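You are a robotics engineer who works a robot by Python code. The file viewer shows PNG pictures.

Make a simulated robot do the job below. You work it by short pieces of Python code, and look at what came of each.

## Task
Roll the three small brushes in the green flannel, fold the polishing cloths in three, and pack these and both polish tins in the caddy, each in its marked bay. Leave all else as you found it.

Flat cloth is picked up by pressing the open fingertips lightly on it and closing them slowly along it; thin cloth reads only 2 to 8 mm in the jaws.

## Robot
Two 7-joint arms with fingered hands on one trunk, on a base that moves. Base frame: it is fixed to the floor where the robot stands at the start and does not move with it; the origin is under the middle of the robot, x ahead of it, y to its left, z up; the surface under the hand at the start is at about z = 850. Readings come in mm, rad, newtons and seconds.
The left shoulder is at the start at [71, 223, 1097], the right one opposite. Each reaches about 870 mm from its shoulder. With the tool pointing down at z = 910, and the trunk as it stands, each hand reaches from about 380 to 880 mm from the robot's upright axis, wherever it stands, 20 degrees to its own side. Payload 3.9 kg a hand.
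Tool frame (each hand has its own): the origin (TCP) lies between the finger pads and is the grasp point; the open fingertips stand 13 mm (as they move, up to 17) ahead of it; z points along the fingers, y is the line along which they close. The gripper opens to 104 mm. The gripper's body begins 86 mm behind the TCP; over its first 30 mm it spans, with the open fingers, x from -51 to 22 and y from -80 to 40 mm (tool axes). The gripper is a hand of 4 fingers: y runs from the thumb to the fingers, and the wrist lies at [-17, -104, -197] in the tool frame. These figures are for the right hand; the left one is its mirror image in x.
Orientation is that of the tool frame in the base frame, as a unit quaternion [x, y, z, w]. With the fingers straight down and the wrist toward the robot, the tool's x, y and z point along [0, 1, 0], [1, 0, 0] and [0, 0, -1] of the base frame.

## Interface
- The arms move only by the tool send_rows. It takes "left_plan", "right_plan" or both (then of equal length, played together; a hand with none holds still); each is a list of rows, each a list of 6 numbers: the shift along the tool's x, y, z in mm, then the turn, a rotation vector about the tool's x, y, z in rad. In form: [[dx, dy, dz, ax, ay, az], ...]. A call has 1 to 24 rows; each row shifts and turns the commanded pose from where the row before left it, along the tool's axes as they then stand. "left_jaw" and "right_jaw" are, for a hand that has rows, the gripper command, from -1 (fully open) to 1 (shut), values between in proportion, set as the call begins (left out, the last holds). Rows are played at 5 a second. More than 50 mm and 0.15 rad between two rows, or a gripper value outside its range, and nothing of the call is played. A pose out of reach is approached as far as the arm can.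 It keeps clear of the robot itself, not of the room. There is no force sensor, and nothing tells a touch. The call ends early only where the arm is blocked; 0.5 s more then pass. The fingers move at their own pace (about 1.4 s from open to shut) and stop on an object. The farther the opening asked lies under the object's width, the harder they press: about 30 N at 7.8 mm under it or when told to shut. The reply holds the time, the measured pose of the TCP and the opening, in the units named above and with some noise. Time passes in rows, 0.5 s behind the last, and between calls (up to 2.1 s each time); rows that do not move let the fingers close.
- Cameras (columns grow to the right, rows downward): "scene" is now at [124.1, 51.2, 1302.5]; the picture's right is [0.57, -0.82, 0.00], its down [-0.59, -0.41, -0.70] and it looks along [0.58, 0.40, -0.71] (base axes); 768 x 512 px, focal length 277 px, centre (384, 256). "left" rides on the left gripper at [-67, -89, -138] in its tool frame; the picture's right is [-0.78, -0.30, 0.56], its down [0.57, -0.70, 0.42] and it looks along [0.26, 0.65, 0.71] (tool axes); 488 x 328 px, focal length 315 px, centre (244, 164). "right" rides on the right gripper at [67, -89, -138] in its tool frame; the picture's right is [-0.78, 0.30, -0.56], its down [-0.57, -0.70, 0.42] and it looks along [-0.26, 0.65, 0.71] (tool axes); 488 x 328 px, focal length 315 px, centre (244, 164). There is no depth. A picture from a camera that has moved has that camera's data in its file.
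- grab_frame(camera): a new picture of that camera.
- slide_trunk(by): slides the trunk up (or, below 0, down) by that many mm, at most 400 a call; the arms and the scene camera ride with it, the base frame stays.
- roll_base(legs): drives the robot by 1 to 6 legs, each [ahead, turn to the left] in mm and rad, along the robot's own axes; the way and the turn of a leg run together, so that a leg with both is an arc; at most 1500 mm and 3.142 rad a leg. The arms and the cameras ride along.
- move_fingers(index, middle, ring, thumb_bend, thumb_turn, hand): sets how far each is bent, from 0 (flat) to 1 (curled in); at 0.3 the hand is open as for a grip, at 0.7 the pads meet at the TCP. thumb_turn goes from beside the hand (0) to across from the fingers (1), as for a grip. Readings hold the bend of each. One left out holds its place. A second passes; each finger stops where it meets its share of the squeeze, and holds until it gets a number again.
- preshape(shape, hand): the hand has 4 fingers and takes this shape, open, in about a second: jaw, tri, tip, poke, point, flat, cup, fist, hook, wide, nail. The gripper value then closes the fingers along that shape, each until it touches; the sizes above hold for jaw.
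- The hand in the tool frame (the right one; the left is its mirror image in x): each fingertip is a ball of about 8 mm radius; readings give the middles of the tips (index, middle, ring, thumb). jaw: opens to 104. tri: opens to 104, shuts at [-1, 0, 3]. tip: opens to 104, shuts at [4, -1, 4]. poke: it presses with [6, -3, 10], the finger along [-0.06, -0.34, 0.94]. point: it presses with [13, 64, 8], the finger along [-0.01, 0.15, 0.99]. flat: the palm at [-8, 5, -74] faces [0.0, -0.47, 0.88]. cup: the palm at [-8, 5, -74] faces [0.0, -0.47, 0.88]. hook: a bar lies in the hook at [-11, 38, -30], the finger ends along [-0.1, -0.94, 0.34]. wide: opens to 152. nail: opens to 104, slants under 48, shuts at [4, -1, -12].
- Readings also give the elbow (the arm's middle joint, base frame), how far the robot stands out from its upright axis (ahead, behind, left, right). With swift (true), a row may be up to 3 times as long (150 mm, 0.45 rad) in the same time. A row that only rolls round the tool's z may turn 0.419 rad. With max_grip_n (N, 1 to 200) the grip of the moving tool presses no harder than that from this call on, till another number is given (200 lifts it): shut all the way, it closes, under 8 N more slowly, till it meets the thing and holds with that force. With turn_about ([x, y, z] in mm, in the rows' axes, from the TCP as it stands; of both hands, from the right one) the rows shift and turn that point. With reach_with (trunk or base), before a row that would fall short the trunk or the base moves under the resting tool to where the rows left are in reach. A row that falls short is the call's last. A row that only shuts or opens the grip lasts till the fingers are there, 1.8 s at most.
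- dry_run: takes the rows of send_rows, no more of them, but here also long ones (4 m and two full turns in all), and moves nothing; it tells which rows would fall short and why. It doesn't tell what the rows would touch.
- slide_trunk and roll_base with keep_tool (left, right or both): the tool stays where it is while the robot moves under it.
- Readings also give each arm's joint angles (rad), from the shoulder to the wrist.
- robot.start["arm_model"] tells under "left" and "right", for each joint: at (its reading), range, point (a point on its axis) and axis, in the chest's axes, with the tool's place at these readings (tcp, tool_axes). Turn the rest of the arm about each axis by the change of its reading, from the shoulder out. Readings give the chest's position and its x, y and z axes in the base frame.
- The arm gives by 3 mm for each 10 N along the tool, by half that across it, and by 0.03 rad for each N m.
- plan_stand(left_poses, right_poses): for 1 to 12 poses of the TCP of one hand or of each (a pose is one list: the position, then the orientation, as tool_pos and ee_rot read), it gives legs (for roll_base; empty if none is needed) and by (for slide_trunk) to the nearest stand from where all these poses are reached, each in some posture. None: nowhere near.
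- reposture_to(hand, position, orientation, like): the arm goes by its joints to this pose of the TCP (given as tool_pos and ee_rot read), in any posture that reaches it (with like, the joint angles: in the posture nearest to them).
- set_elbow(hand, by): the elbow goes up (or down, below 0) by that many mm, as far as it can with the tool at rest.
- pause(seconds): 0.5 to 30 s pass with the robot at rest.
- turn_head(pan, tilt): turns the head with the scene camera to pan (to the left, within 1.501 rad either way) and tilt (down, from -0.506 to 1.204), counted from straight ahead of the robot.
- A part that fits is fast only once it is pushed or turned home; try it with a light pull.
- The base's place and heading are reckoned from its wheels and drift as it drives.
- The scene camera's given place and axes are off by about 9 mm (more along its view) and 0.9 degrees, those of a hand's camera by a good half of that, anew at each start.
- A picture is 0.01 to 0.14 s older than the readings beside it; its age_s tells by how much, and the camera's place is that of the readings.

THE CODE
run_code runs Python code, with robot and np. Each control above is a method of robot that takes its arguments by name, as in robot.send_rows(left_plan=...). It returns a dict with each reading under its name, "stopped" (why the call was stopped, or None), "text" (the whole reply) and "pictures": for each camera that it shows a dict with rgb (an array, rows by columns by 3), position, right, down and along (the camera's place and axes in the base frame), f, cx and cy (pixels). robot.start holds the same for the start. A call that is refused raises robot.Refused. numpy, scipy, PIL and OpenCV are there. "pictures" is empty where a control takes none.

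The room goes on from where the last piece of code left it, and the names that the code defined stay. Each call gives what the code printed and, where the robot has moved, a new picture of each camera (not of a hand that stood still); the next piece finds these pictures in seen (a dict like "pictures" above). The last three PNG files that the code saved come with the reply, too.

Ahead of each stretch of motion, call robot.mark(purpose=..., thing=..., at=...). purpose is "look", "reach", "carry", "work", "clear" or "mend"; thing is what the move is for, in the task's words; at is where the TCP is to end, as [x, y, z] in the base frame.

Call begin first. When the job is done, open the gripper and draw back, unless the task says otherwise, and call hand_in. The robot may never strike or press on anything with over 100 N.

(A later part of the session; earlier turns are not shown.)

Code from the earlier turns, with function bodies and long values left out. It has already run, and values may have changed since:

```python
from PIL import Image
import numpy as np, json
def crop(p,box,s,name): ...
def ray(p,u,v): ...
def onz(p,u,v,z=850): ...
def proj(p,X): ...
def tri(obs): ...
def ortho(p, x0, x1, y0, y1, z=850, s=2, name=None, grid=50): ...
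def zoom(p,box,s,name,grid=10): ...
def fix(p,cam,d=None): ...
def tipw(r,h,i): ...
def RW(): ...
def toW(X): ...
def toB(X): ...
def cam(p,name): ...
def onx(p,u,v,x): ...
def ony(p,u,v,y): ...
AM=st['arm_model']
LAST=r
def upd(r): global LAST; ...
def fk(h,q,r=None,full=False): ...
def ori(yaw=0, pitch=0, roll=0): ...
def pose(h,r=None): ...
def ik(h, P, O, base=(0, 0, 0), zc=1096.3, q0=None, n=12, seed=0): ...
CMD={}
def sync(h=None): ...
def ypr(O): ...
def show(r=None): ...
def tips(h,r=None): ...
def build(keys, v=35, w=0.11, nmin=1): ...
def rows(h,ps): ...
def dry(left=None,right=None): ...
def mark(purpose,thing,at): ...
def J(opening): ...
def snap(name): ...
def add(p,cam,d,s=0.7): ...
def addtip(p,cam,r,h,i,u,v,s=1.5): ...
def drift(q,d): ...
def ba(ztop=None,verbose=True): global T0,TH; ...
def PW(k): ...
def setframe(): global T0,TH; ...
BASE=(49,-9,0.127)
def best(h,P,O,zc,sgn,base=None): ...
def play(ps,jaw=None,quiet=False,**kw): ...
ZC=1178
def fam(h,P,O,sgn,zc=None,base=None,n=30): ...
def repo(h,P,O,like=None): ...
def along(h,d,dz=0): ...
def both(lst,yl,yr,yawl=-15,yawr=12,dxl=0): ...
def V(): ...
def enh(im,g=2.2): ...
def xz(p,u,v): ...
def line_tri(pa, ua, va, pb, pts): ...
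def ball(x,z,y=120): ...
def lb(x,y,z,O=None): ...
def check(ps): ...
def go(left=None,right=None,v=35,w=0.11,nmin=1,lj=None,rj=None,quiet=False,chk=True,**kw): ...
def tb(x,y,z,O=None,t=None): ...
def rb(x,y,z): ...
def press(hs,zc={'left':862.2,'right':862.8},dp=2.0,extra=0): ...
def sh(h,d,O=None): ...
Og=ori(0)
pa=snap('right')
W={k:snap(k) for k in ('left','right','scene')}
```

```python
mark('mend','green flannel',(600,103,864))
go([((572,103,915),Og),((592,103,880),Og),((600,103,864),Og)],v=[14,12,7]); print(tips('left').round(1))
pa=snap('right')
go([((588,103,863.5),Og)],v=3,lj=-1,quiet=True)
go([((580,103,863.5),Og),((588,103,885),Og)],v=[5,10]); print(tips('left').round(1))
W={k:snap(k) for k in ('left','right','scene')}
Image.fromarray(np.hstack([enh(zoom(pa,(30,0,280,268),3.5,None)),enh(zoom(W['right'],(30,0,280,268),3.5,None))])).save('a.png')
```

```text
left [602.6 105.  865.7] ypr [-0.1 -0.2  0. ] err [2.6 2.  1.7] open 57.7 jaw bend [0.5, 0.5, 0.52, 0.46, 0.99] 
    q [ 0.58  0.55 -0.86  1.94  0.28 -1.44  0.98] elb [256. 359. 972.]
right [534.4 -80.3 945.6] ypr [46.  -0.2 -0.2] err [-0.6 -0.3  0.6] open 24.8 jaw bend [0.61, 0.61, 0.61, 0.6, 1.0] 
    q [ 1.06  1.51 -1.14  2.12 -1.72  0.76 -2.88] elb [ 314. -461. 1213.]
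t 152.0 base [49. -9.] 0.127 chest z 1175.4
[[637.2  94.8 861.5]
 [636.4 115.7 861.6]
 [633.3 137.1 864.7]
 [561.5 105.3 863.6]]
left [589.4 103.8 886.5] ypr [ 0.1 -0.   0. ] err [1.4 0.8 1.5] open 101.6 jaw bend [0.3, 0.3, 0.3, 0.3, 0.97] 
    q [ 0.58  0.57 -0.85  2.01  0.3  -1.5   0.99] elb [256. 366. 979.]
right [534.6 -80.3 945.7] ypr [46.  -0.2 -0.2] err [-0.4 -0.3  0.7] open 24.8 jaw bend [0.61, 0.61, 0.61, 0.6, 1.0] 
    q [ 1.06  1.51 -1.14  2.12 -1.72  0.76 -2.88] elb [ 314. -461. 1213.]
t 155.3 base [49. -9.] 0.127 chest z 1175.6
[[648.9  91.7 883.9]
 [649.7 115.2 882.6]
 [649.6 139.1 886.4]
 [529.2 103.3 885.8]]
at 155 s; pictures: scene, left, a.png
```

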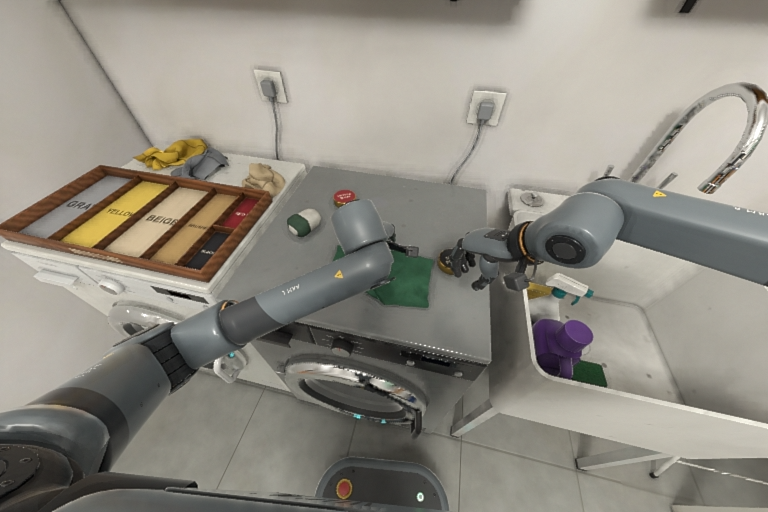

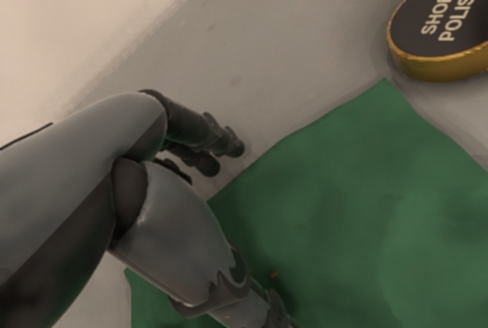

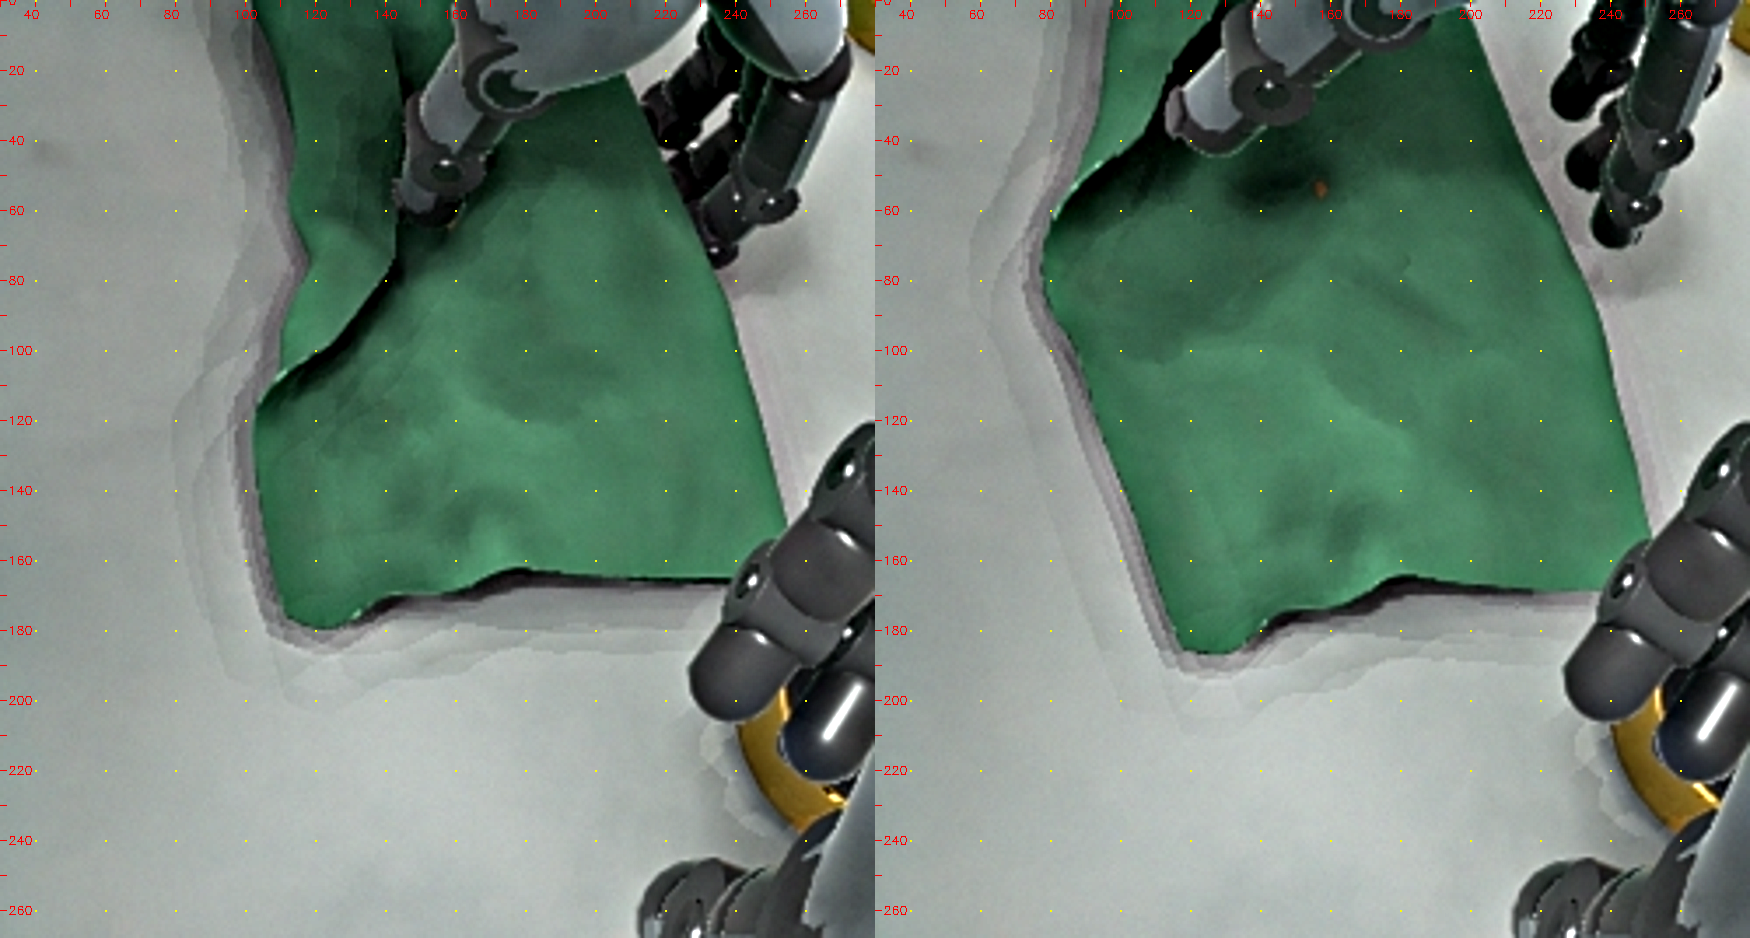

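```python
mark('reach','green flannel',(598,100,866))
go([((598,100,884),Og),((598,100,865.5),Og)],v=[8,7],lj=J(78),quiet=True); print(tips('left').round(1))
go([CMD['left']],lj=1,max_grip_n=7); print(tips('left').round(1))
pa=snap('right')
mark('work','green flannel',(590,125,965))
go([sh('left',(0,0,25)),((590,125,965),ori(-25))],v=[8,16]); print(tips('left').round(1))
W={k:snap(k) for k in ('left','right','scene')}
Image.fromarray(np.hstack([enh(zoom(pa,(30,0,280,268),3.5,None)),enh(zoom(W['right'],(30,0,280,268),3.5,None))])).save('a.png')
Image.fromarray(enh(zoom(W['scene'],(280,185,450,315),8,None),2.5)).save('c.png')
```

```text
[[644.1  90.1 863. ]
 [644.5 111.5 862.9]
 [645.4 134.4 867. ]
 [551.3 100.7 864.1]]
left [598.7 100.6 867.5] ypr [ 0.1 -0.   0. ] err [0.7 0.6 2. ] open 68.5 jaw bend [0.46, 0.45, 0.47, 0.43, 0.99] 
    q [ 0.58  0.55 -0.87  1.94  0.28 -1.44  0.99] elb [257. 360. 973.]
right [534.6 -80.2 945.5] ypr [46.  -0.2 -0.2] err [-0.4 -0.2  0.5] open 24.8 jaw bend [0.61, 0.61, 0.61, 0.6, 1.0] 
    q [ 1.06  1.51 -1.14  2.12 -1.72  0.76 -2.88] elb [ 314. -461. 1213.]
t 157.6 base [49. -9.] 0.127 chest z 1175.5
[[637.7  90.1 862.3]
 [638.1 111.7 862.7]
 [636.5 133.4 867.8]
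 [558.8 101.3 863.2]]
left [590.9 126.1 966.8] ypr [-24.9   0.2   0.2] err [0.9 1.1 1.8] open 41.9 jaw bend [0.56, 0.52, 0.56, 0.53, 1.0] 
    q [ 0.65  0.71 -0.63  2.11  0.74 -1.43  0.52] elb [ 264.  399. 1018.]
right [534.5 -80.2 945.5] ypr [46.  -0.2 -0.2] err [-0.5 -0.2  0.5] open 24.8 jaw bend [0.61, 0.61, 0.61, 0.6, 1.0] 
    q [ 1.06  1.51 -1.14  2.12 -1.72  0.76 -2.88] elb [ 314. -461. 1213.]
t 160.2 base [49. -9.] 0.127 chest z 1175.5
[[610.7 106.7 962.7]
 [623.5 123.1 962.9]
 [628.6 144.3 966.7]
 [565.1 138.1 963.2]]
at 160 s; pictures: scene, left, a.png, c.png
```

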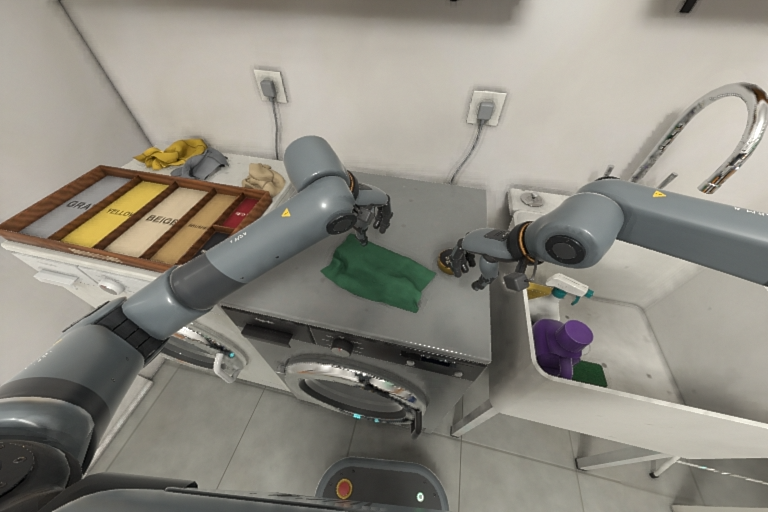

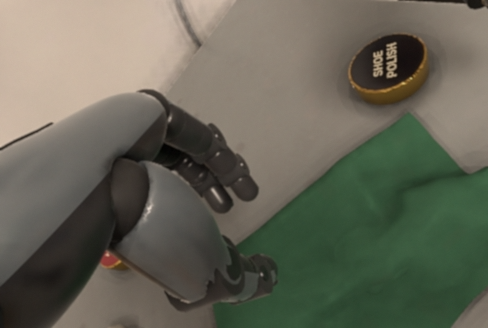

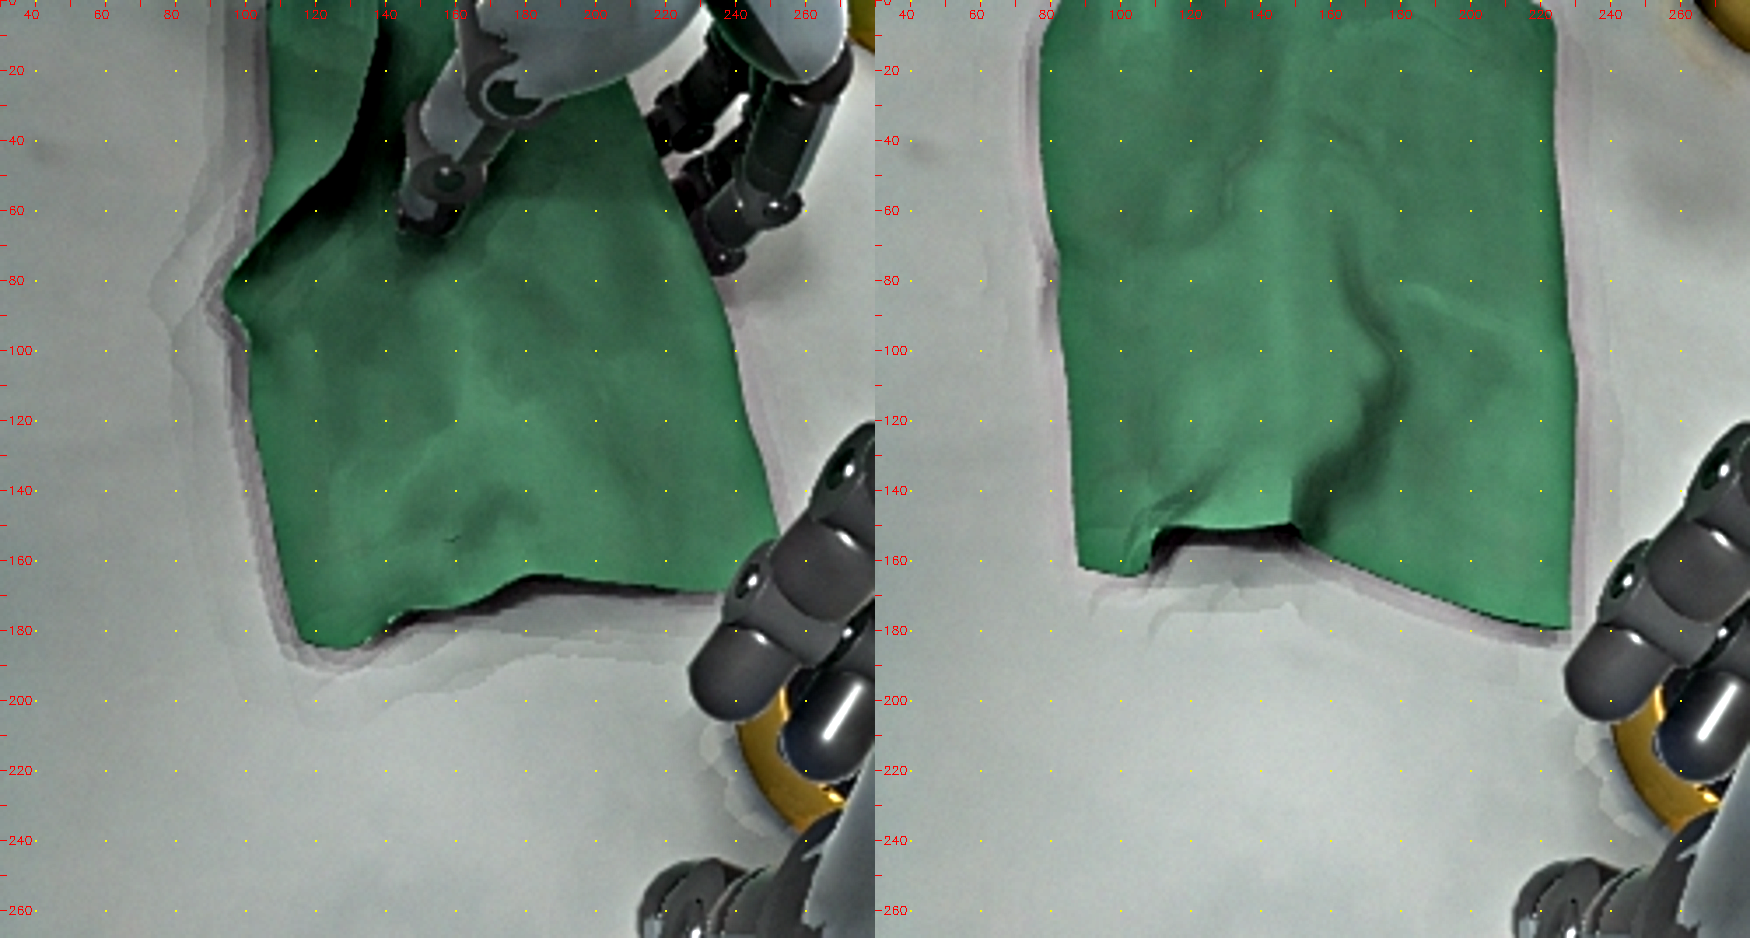

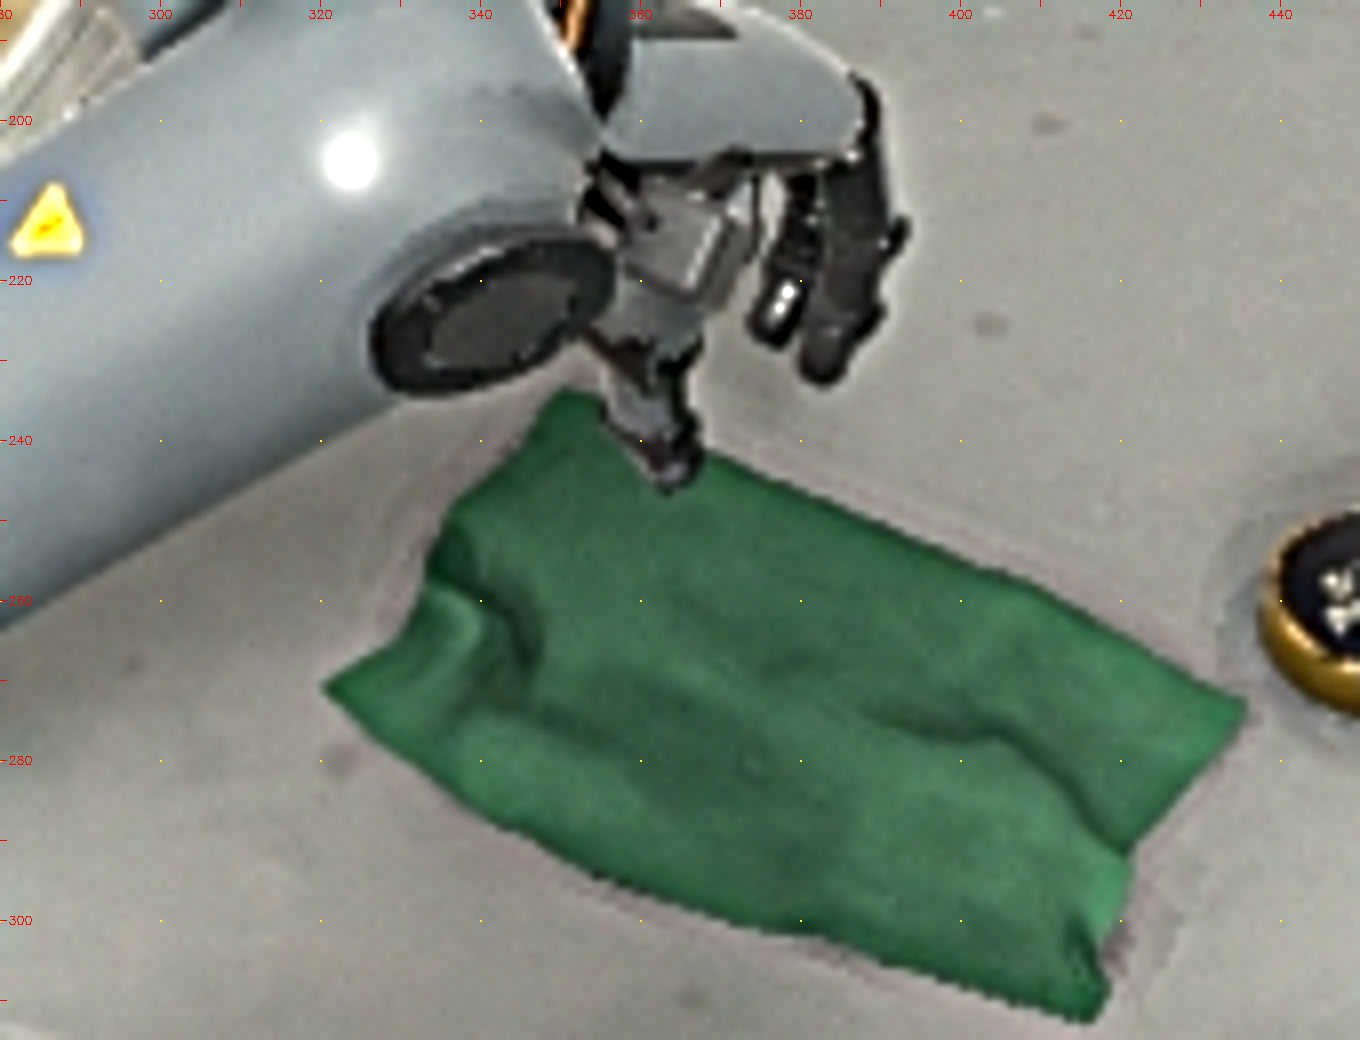

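```python
W={k:snap(k) for k in ('left','right','scene')}
Image.fromarray(np.vstack([enh(ortho(W[k],460,700,-60,290,z=857,s=2.4,grid=20),1.8) for k in ('left','right','scene')])).save('a.png')
Image.fromarray(enh(zoom(W['left'],(200,90,488,328),5,None),2.5)).save('b.png')
print([W[k]['position'].round() for k in W])
```

```text
[array([ 477.,  103., 1111.]), array([ 427.,  -94., 1082.]), array([ 182.,   21., 1380.])]
at 161 s; pictures: a.png, b.png
```

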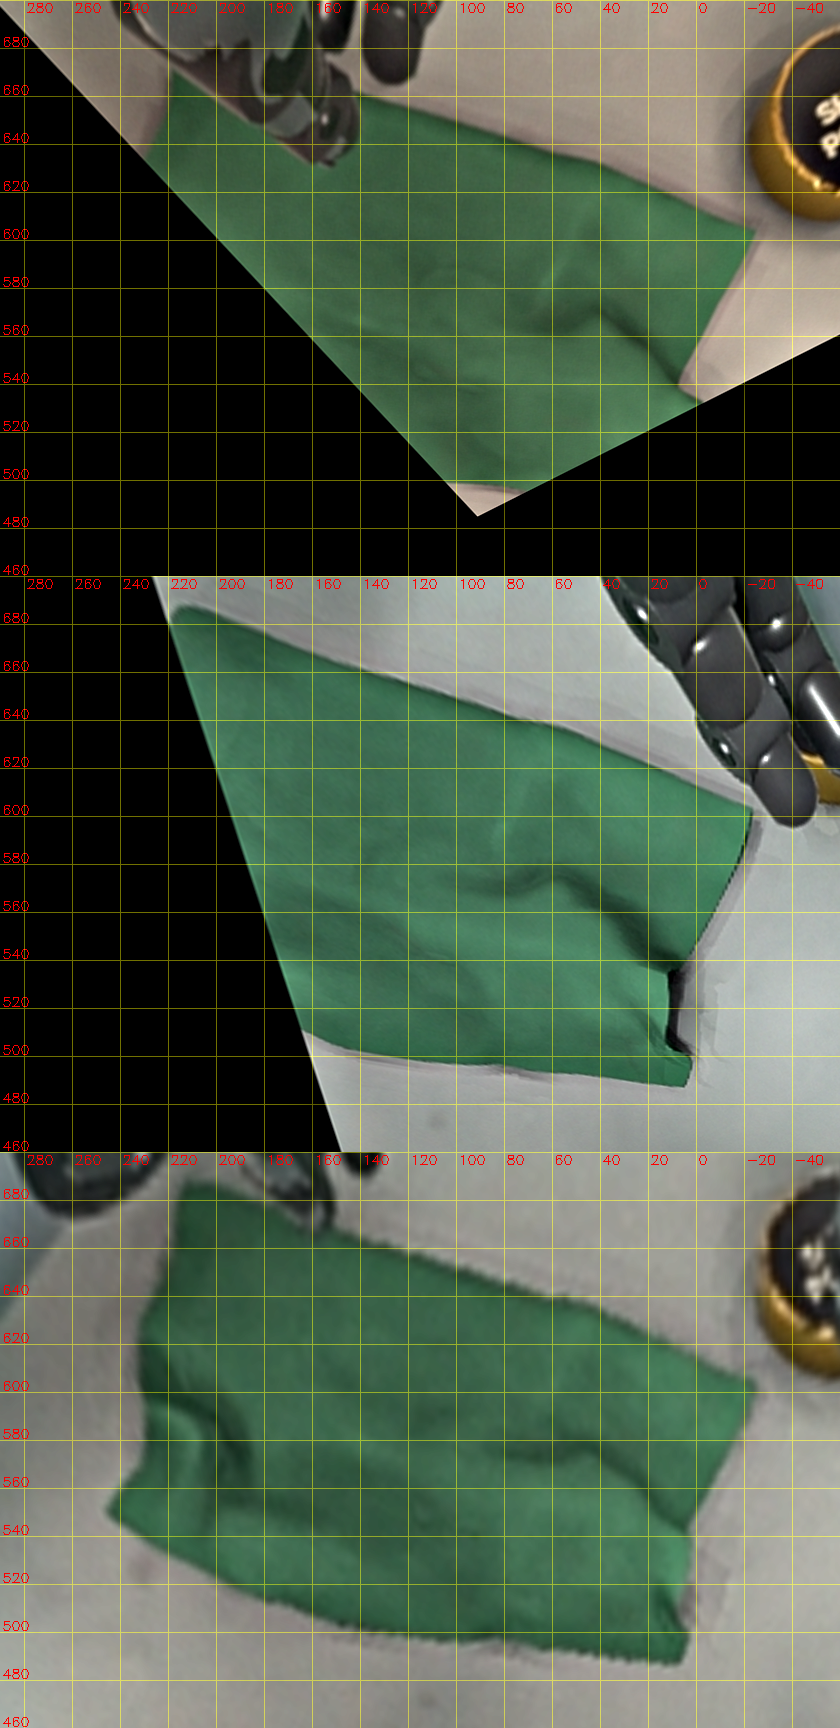

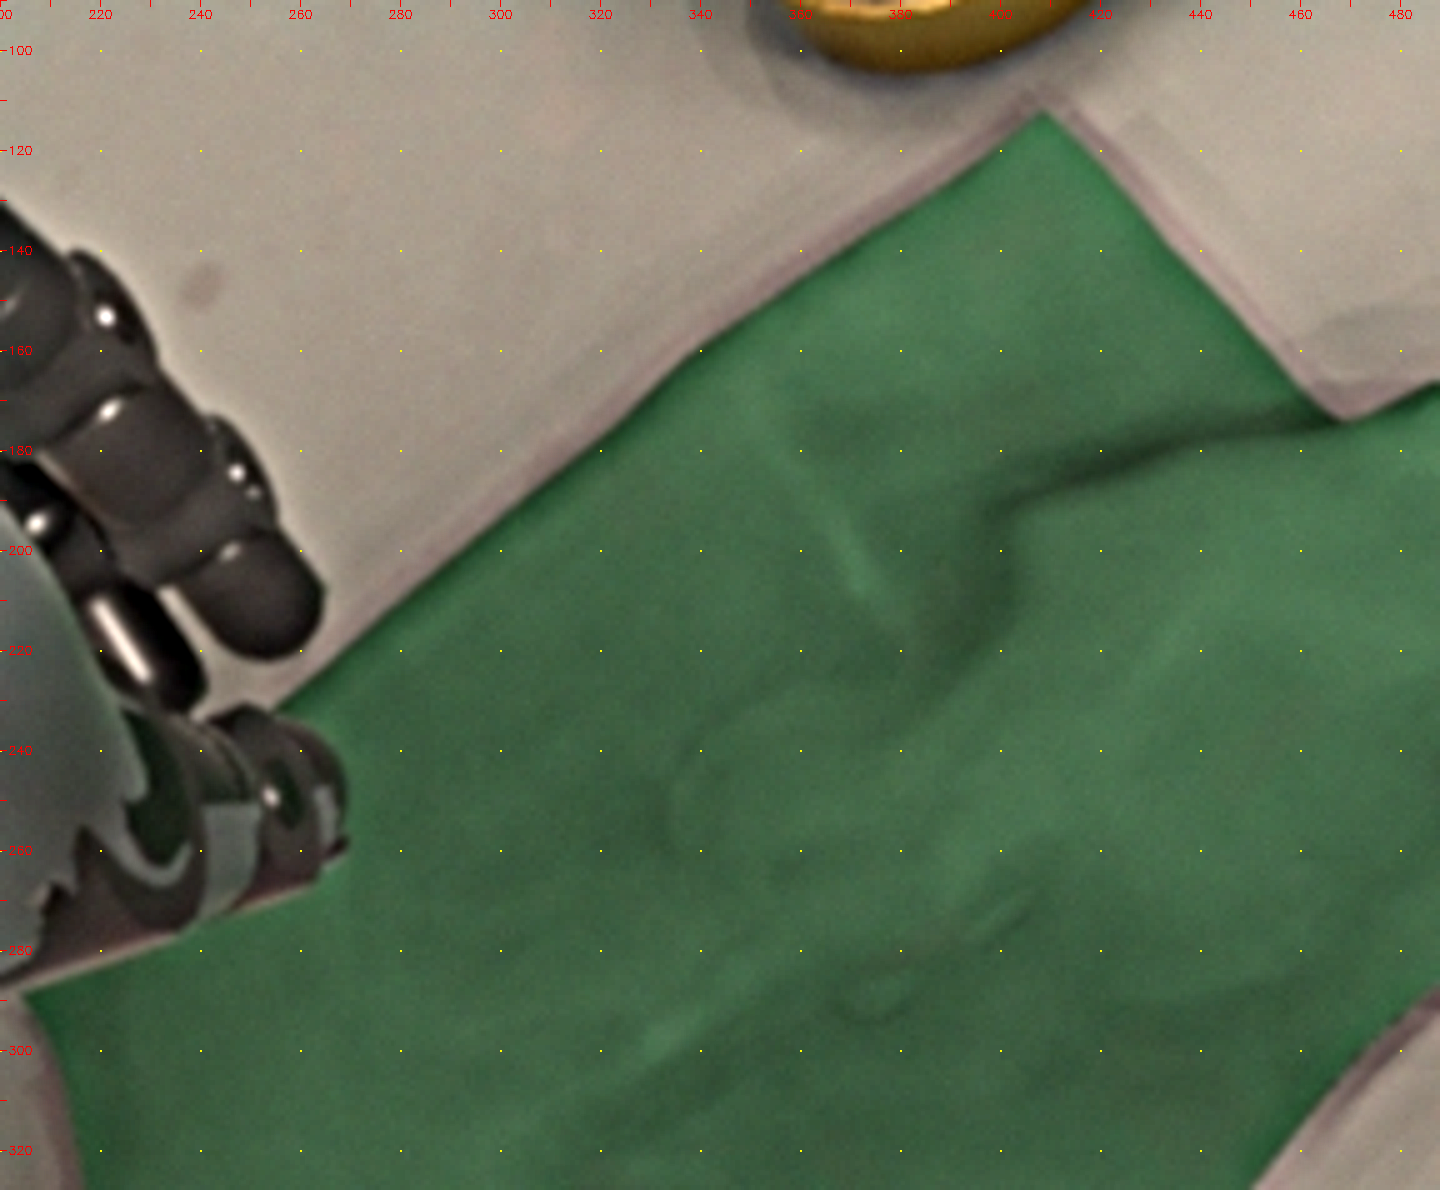

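```python
import time
SHO={h:np.array(AM[h]['point'][1]) for h in AM}
def wrist(h,P,O): return np.array(P)+O.apply([17 if h=='left' else -17,-104,-197])
def ev(h,P,O,base,zc,n=8):
    s=[(m,q,e) for q,e,m in ik(h,P,O,base=base,zc=zc,n=n,q0=[0.6,0.7,-0.7,1.7,0.8,-1.2,0.3]) if q[5]<0.05 and q[0]>-0.6]
    if not s: return 'NO'
    m,q,e=max(s,key=lambda a:a[0]); return f"m={m:.2f} q={q.round(1).tolist()} e={e.round().tolist()}"
t=time.time()
for base in [(80,560,0.75),(80,620,0.8)]:
    print(base)
    for name,h,P,O,zc in [('roll','right',(619,615,875),ori(90),1177),('beige','right',(850,550,880),ori(20),1177),('yellow','right',(900,950,890),ori(40,25),1177),
        ('grayfar','right',(745,1050,895),ori(65,25),1200),('graynear','left',(495,1050,895),ori(20,20),1200),
        ('beigefar','right',(745,680,895),ori(70,0),1250),('beigenear','left',(495,680,895),ori(0,10),1250),
        ('hi far','right',(745,950,1230),ori(65,40),1400),('hi near','left',(495,950,1230),ori(10,40),1400),
        ('btin','right',(647,-58,868),ori(-45,0),1100)]:
        print('  ',name,ev(h,P,O,base,zc))
print(time.time()-t)
p=snap('scene'); print([onz(p,u,v,z).round() for z in (150,300) for u,v in [(316,497),(330,467),(383,454),(435,467),(450,497)]])
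```

```text
(80, 560, 0.75)
   roll m=0.26 q=[-0.4, 1.4, 0.1, 2.2, 1.6, -0.8, -0.4] e=[458.0, 215.0, 1145.0]
   beige m=0.77 q=[0.0, 1.2, -0.1, 1.7, 0.8, -1.0, 0.7] e=[493.0, 268.0, 1080.0]
   yellow m=0.60 q=[1.0, 0.4, -0.5, 0.6, 0.3, -0.4, 0.6] e=[517.0, 590.0, 1054.0]
   grayfar m=0.76 q=[0.9, 0.4, -0.7, 0.9, 0.6, -0.5, 0.3] e=[500.0, 585.0, 1048.0]
   graynear m=0.68 q=[0.4, 0.6, -0.7, 1.8, 0.2, -0.8, 0.6] e=[-7.0, 969.0, 984.0]
   beigefar m=0.72 q=[0.2, 1.1, -0.4, 1.8, 1.2, -0.9, -0.1] e=[506.0, 302.0, 1127.0]
   beigenear m=0.59 q=[0.5, 0.2, -1.3, 1.9, -0.1, -1.2, 0.8] e=[72.0, 877.0, 993.0]
   hi far m=0.87 q=[0.6, 0.6, -0.4, 1.6, 0.5, -0.5, 0.4] e=[515.0, 458.0, 1218.0]
   hi near m=0.37 q=[1.0, 1.1, -1.3, 2.1, -0.3, -0.6, 1.7] e=[-27.0, 1065.0, 1356.0]
   btin m=0.56 q=[2.1, 1.6, 2.0, 1.1, -1.8, -0.6, -0.9] e=[511.0, 301.0, 1227.0]
(80, 620, 0.8)
   roll m=0.03 q=[1.5, -0.1, 2.0, 2.0, -0.9, -2.0, -2.3] e=[434.0, 782.0, 1130.0]
   beige m=0.74 q=[-0.4, 1.3, 0.1, 1.8, 0.9, -0.9, 0.7] e=[471.0, 297.0, 1115.0]
   yellow m=1.02 q=[0.7, 0.6, -0.4, 1.1, 0.3, -0.6, 0.6] e=[530.0, 574.0, 1015.0]
   grayfar m=0.96 q=[0.6, 0.6, -0.6, 1.3, 0.5, -0.6, 0.3] e=[514.0, 576.0, 1018.0]
   graynear m=0.64 q=[0.4, 0.5, -0.8, 1.9, 0.1, -0.9, 0.7] e=[-7.0, 1007.0, 971.0]
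   beigefar m=0.64 q=[-0.1, 1.3, -0.2, 1.9, 1.4, -0.7, -0.2] e=[494.0, 323.0, 1174.0]
   beigenear m=0.42 q=[0.5, 0.0, -1.4, 1.8, -0.1, -1.2, 0.9] e=[89.0, 902.0, 994.0]
   hi far m=0.66 q=[0.3, 0.8, -0.3, 1.8, 0.6, -0.5, 0.4] e=[513.0, 458.0, 1222.0]
   hi near m=0.32 q=[0.9, 0.9, -1.3, 2.2, -0.3, -0.8, 1.6] e=[-6.0, 1111.0, 1317.0]
   btin m=0.35 q=[2.0, 1.9, 2.2, 0.7, -2.2, -0.6, -0.7] e=[480.0, 316.0, 1183.0]
2.5196897983551025
[array([138., 225., 150.]), array([224., 206., 150.]), array([300.,  31., 150.]), array([ 302., -158.,  150.]), array([ 232., -215.,  150.]), array([144., 200., 300.]), array([219., 183., 300.]), array([286.,  29., 300.]), array([ 287., -136.,  300.]), array([ 226., -186.,  300.])]
at 161 s; pictures: none, as the robot has not moved
```

```python
mark('reach','green flannel',(611,131,1000))
go([((540,260,1010),ori(-25)),((440,360,1040),ori(-20,15))],[((540,-80,985),ori(35)),((560,-80,1030),ori(10))],v=[35,35],lj=J(60),rj=J(92))
Or=ori(-15.5); P=(606,128,985)
q=ik('right',P,Or,base=BASE,zc=ZC,q0=[0.7,0.7,-0.8,2.0,0.2,-1.5,1.2],n=1)[0]; print(q)
r=repo('right',P,Or,q[0])
```

```text
left [ 441.8  360.2 1042.3] ypr [-20.1  15.   -0. ] err [1.8 0.2 2.3] open 61.7 jaw bend [0.47, 0.47, 0.47, 0.46, 0.99] 
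    q [-1.02  1.41  1.    2.51  1.54 -0.66  0.12] elb [ -46.  484. 1201.]
right [ 559.9  -80.  1029.2] ypr [ 9.9 -0.2 -0.1] err [-0.1  0.  -0.8] open 92.5 jaw bend [0.34, 0.34, 0.35, 0.34, 0.98] 
    q [ 1.31  1.42 -1.07  2.14 -1.91  1.26 -2.08] elb [ 345. -440. 1245.]
t 164.4 base [49. -9.] 0.127 chest z 1176.9
(array([ 1.0100523 ,  0.16529363, -0.91185779,  1.63680355,  0.2836313 ,
       -1.97713   ,  1.50440023]), array([ 408.63831579, -165.71671728, 1039.67086448]), np.float64(0.030000000000000027))
left [ 441.   361.7 1042.4] ypr [-19.9  15.   -0.1] err [1.  1.7 2.4] open 61.7 jaw bend [0.47, 0.47, 0.47, 0.46, 0.99] 
    q [-1.02  1.4   0.99  2.51  1.54 -0.66  0.11] elb [ -46.  484. 1201.]
right [606.4 127.6 984.9] ypr [-15.3   0.    0.3] err [ 0.4 -0.4 -0.1] open 92.5 jaw bend [0.34, 0.34, 0.35, 0.34, 0.98] 
    q [ 1.09  0.27 -1.    1.69  0.44 -1.95  1.62] elb [ 429. -184. 1065.]
t 169.0 base [49. -9.] 0.127 chest z 1177.2
at 169 s; pictures: scene, right, left
```

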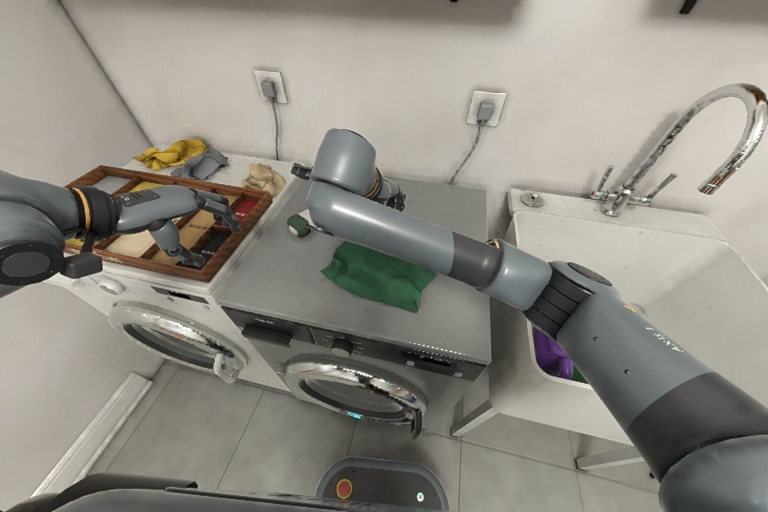

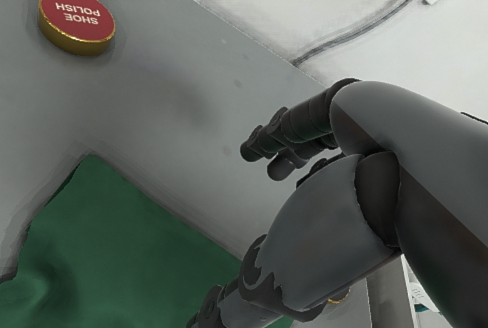

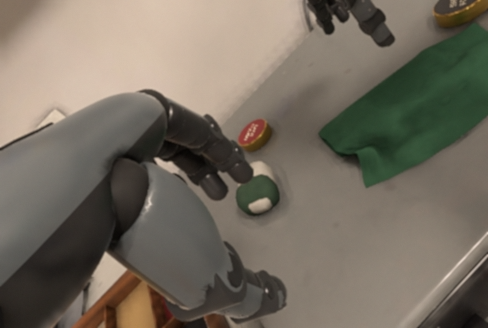

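```python
mark('reach','green flannel',(611,131,865))
go(right=[((610,131,900),Or),((611,131,868),Or)],v=[28,10],quiet=True)
press(['right'],extra=3.5,dp=0); print(tips('right').round(1))
def grip(h,n=14,tol=1.0,tries=4):
    last=None
    for i in range(tries):
        go(**{h:[CMD[h]],h[0]+'j':1},max_grip_n=n,quiet=True); o=LAST[h+'_opening']; print('open',o,LAST[h+'_bend'],LAST['time_s'])
        if o<1.5 or (last is not None and abs(o-last)<tol): break
        last=o
    return o
grip('right',14,tries=2); print(tips('right').round(1))
W={k:snap(k) for k in ('left','right','scene')}
Image.fromarray(np.hstack([enh(zoom(W['left'],(290,0,488,228),4,None)),enh(zoom(W['right'],(0,20,300,328),4,None))[:912]])).save('a.png')
```

```text
left [ 440.8  361.6 1042.6] ypr [-19.9  15.1  -0.1] err [0.8 1.6 2.6] open 61.7 jaw bend [0.47, 0.47, 0.47, 0.46, 0.99] 
    q [-1.02  1.4   1.    2.51  1.54 -0.66  0.11] elb [ -46.  484. 1201.]
right [610.7 132.6 863.5] ypr [-15.4  -0.2   0.2] err [-0.3  1.6 -0.3] open 94.7 jaw bend [0.34, 0.34, 0.35, 0.32, 0.98] 
    q [ 0.96  0.26 -1.17  1.55  0.33 -1.72  1.69] elb [ 407. -191. 1025.]
t 171.8 base [49. -9.] 0.127 chest z 1178.0
[[666.2 130.  859.3]
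 [659.1 108.4 859.9]
 [653.1  86.2 862.9]
 [557.8 148.2 861.2]]
open 81.3 [0.42, 0.45, 0.46, 0.33, 0.98] 172.9
open 71.8 [0.48, 0.52, 0.54, 0.34, 0.98] 173.7
[[648.3 132.9 859.3]
 [638.2 113.4 858.9]
 [630.7  94.3 863.4]
 [555.2 147.5 860.9]]
at 174 s; pictures: scene, right, a.png
```

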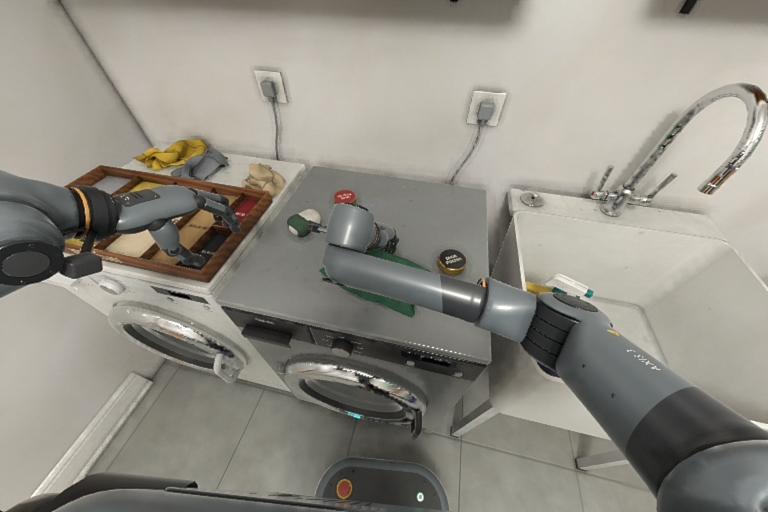

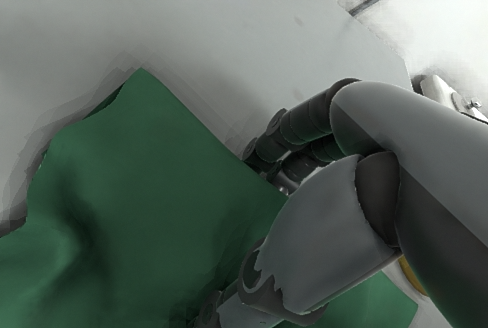

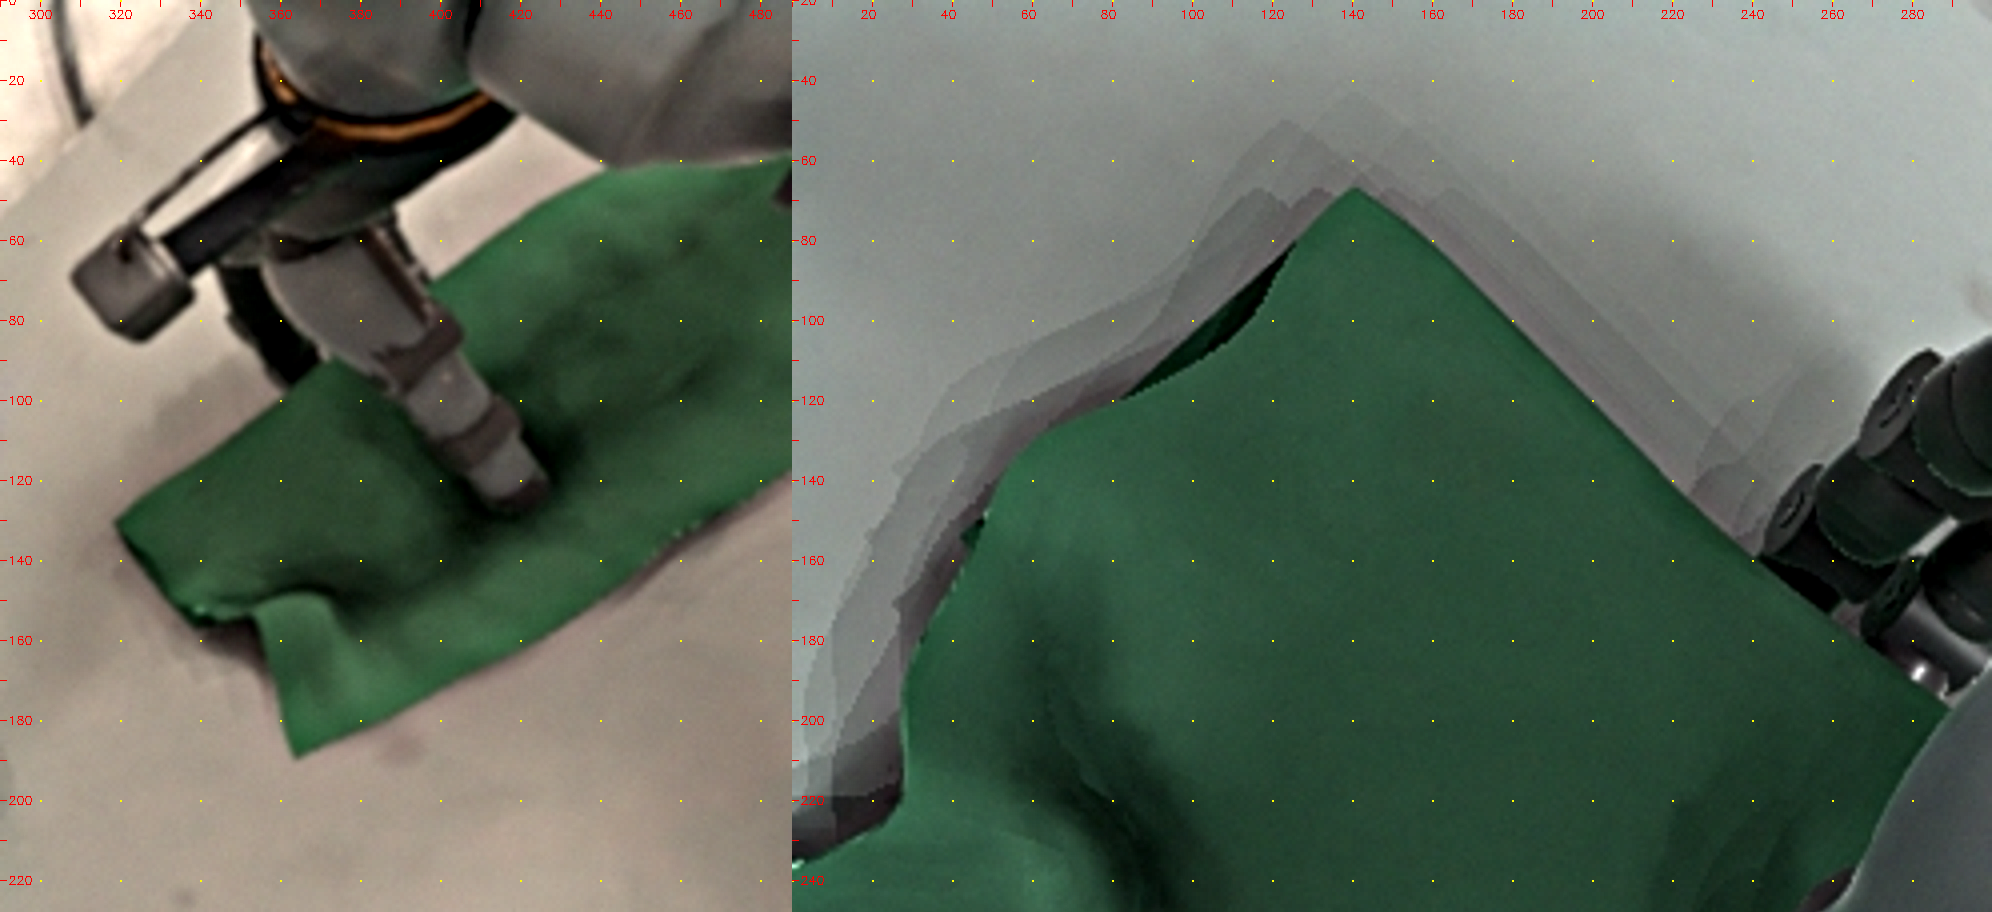

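```python
go(right=[sh('right',(-6,1.5,1.2))],v=2,rj=1,max_grip_n=15,quiet=True); print(LAST['right_opening'])
grip('right',15,tries=4); print(tips('right').round(1)); show()
W={k:snap(k) for k in ('left','right','scene')}
Image.fromarray(np.hstack([enh(zoom(W['left'],(290,0,488,228),4,None)),enh(zoom(W['right'],(0,20,300,328),4,None))[:912]])).save('a.png')
```

```text
53.9
open 54.4 [0.68, 0.69, 0.7, 0.27, 0.97] 178.0
open 54.0 [0.68, 0.69, 0.7, 0.28, 0.97] 178.3
[[616.1 137.2 865.3]
 [609.  120.3 865.8]
 [603.5 101.9 869.7]
 [543.1 149.9 871.4]]
left [ 438.8  360.9 1041.8] ypr [-19.9  15.   -0. ] err [-1.2  0.9  1.8] open 61.7 jaw bend [0.47, 0.47, 0.47, 0.46, 0.99] 
    q [-1.02  1.4   0.99  2.51  1.54 -0.66  0.11] elb [ -46.  484. 1201.]
right [604.  133.1 870.2] ypr [-15.3  -0.6   0.4] err [-1.   0.6  5.2] open 54.0 jaw bend [0.68, 0.69, 0.7, 0.28, 0.97] 
    q [ 0.96  0.25 -1.16  1.57  0.34 -1.74  1.69] elb [ 410. -186. 1024.]
t 178.3 base [49. -9.] 0.127 chest z 1178.2
at 178 s; pictures: scene, right, a.png
```

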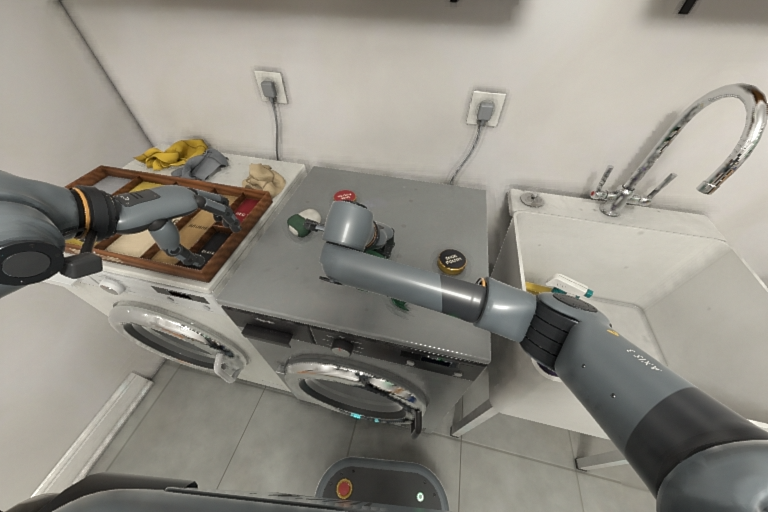

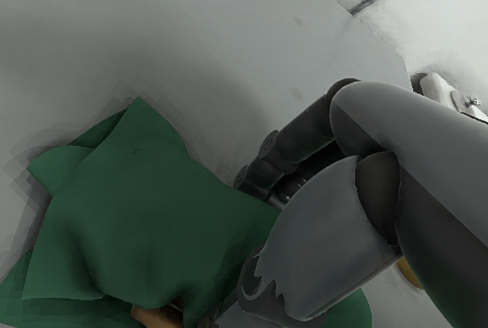

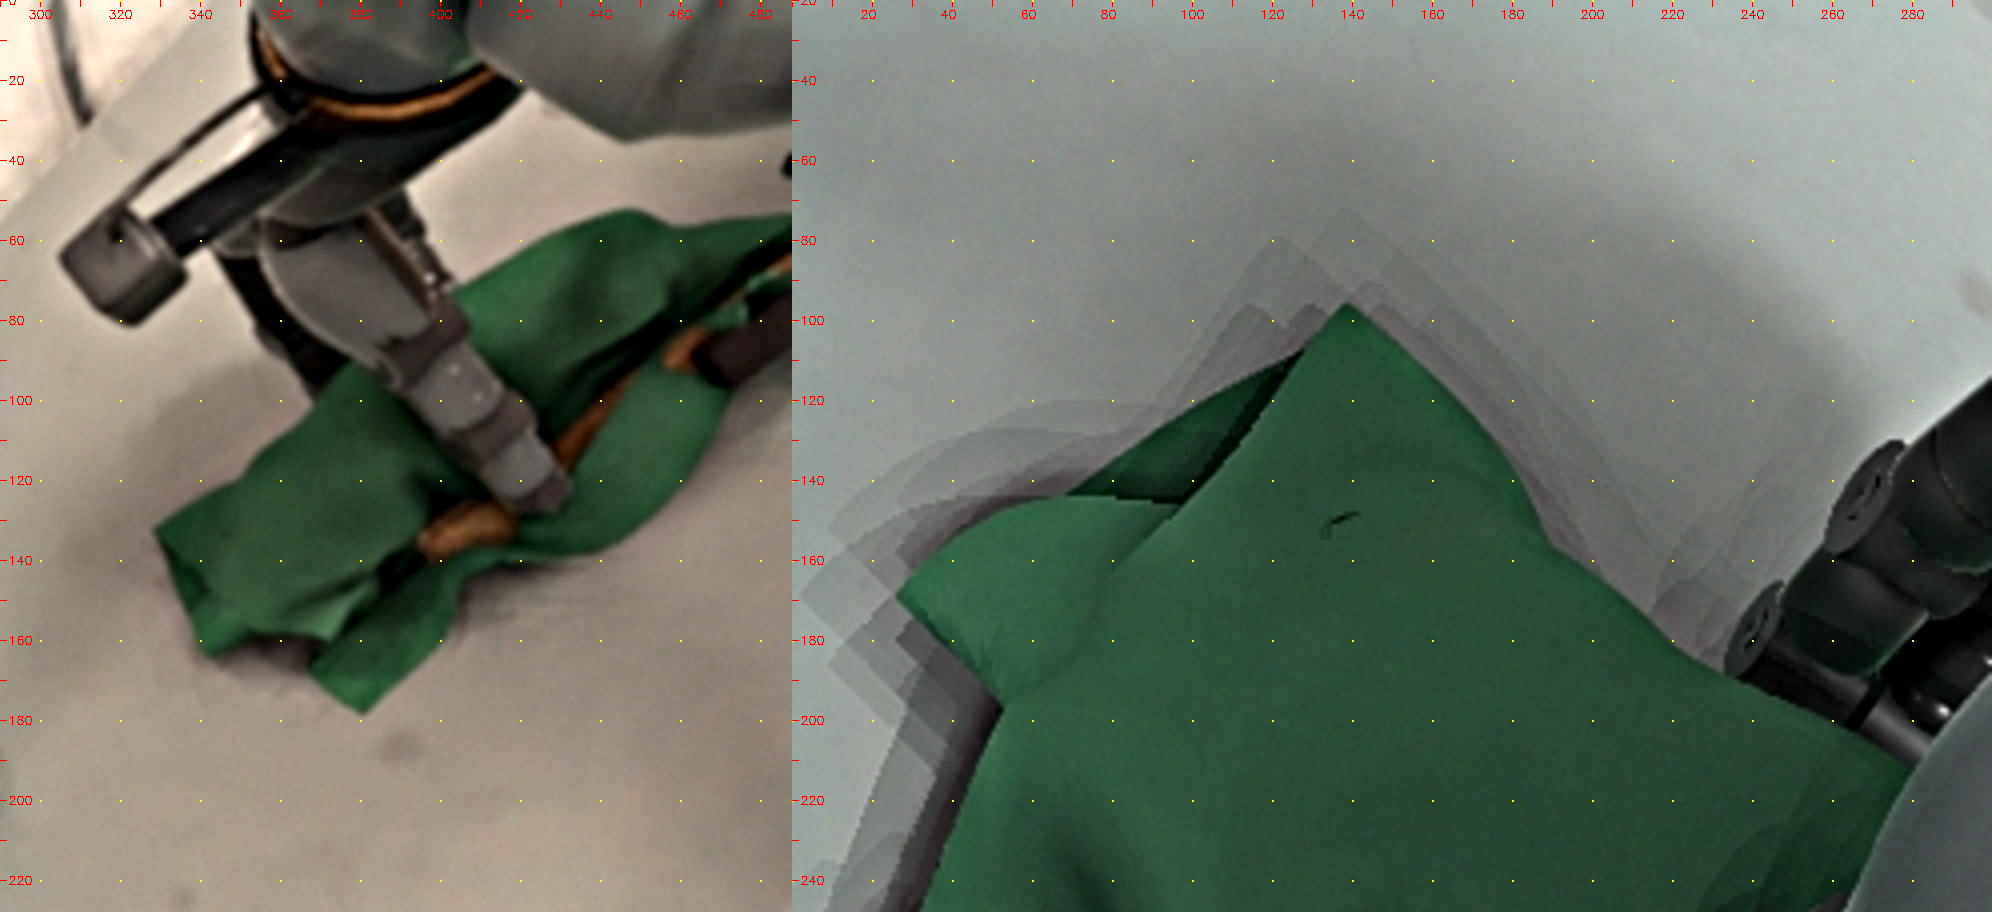

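```python
mark('mend','green flannel',(620,20,990))
go(right=[CMD['right']],rj=J(95),quiet=True)
go(right=[((606,133,905),Or),((620,-10,990),ori(30))],v=[12,35])
W={k:snap(k) for k in ('left','right','scene')}
Image.fromarray(enh(zoom(W['left'],(290,0,488,228),6,None),1.8)).save('a.png')
Image.fromarray(enh(zoom(W['right'],(0,60,260,328),5,None),1.8)).save('b.png')
Image.fromarray(enh(zoom(W['scene'],(310,225,450,325),10,None),1.8)).save('c.png')
```

```text
left [ 439.5  362.1 1042.1] ypr [-19.9  15.1  -0.1] err [-0.5  2.1  2.1] open 61.7 jaw bend [0.47, 0.47, 0.47, 0.46, 0.99] 
    q [-1.02  1.4   1.    2.51  1.54 -0.66  0.11] elb [ -43.  483. 1197.]
right [619.7  -9.3 989.1] ypr [30.1  0.4  0. ] err [-0.3  0.7 -0.9] open 92.2 jaw bend [0.33, 0.34, 0.34, 0.36, 0.98] 
    q [ 0.82  0.9  -0.77  2.13  0.82 -1.38  0.8 ] elb [ 382. -373. 1078.]
t 182.6 base [49. -9.] 0.127 chest z 1177.7
at 183 s; pictures: scene, right, a.png, b.png, c.png
```

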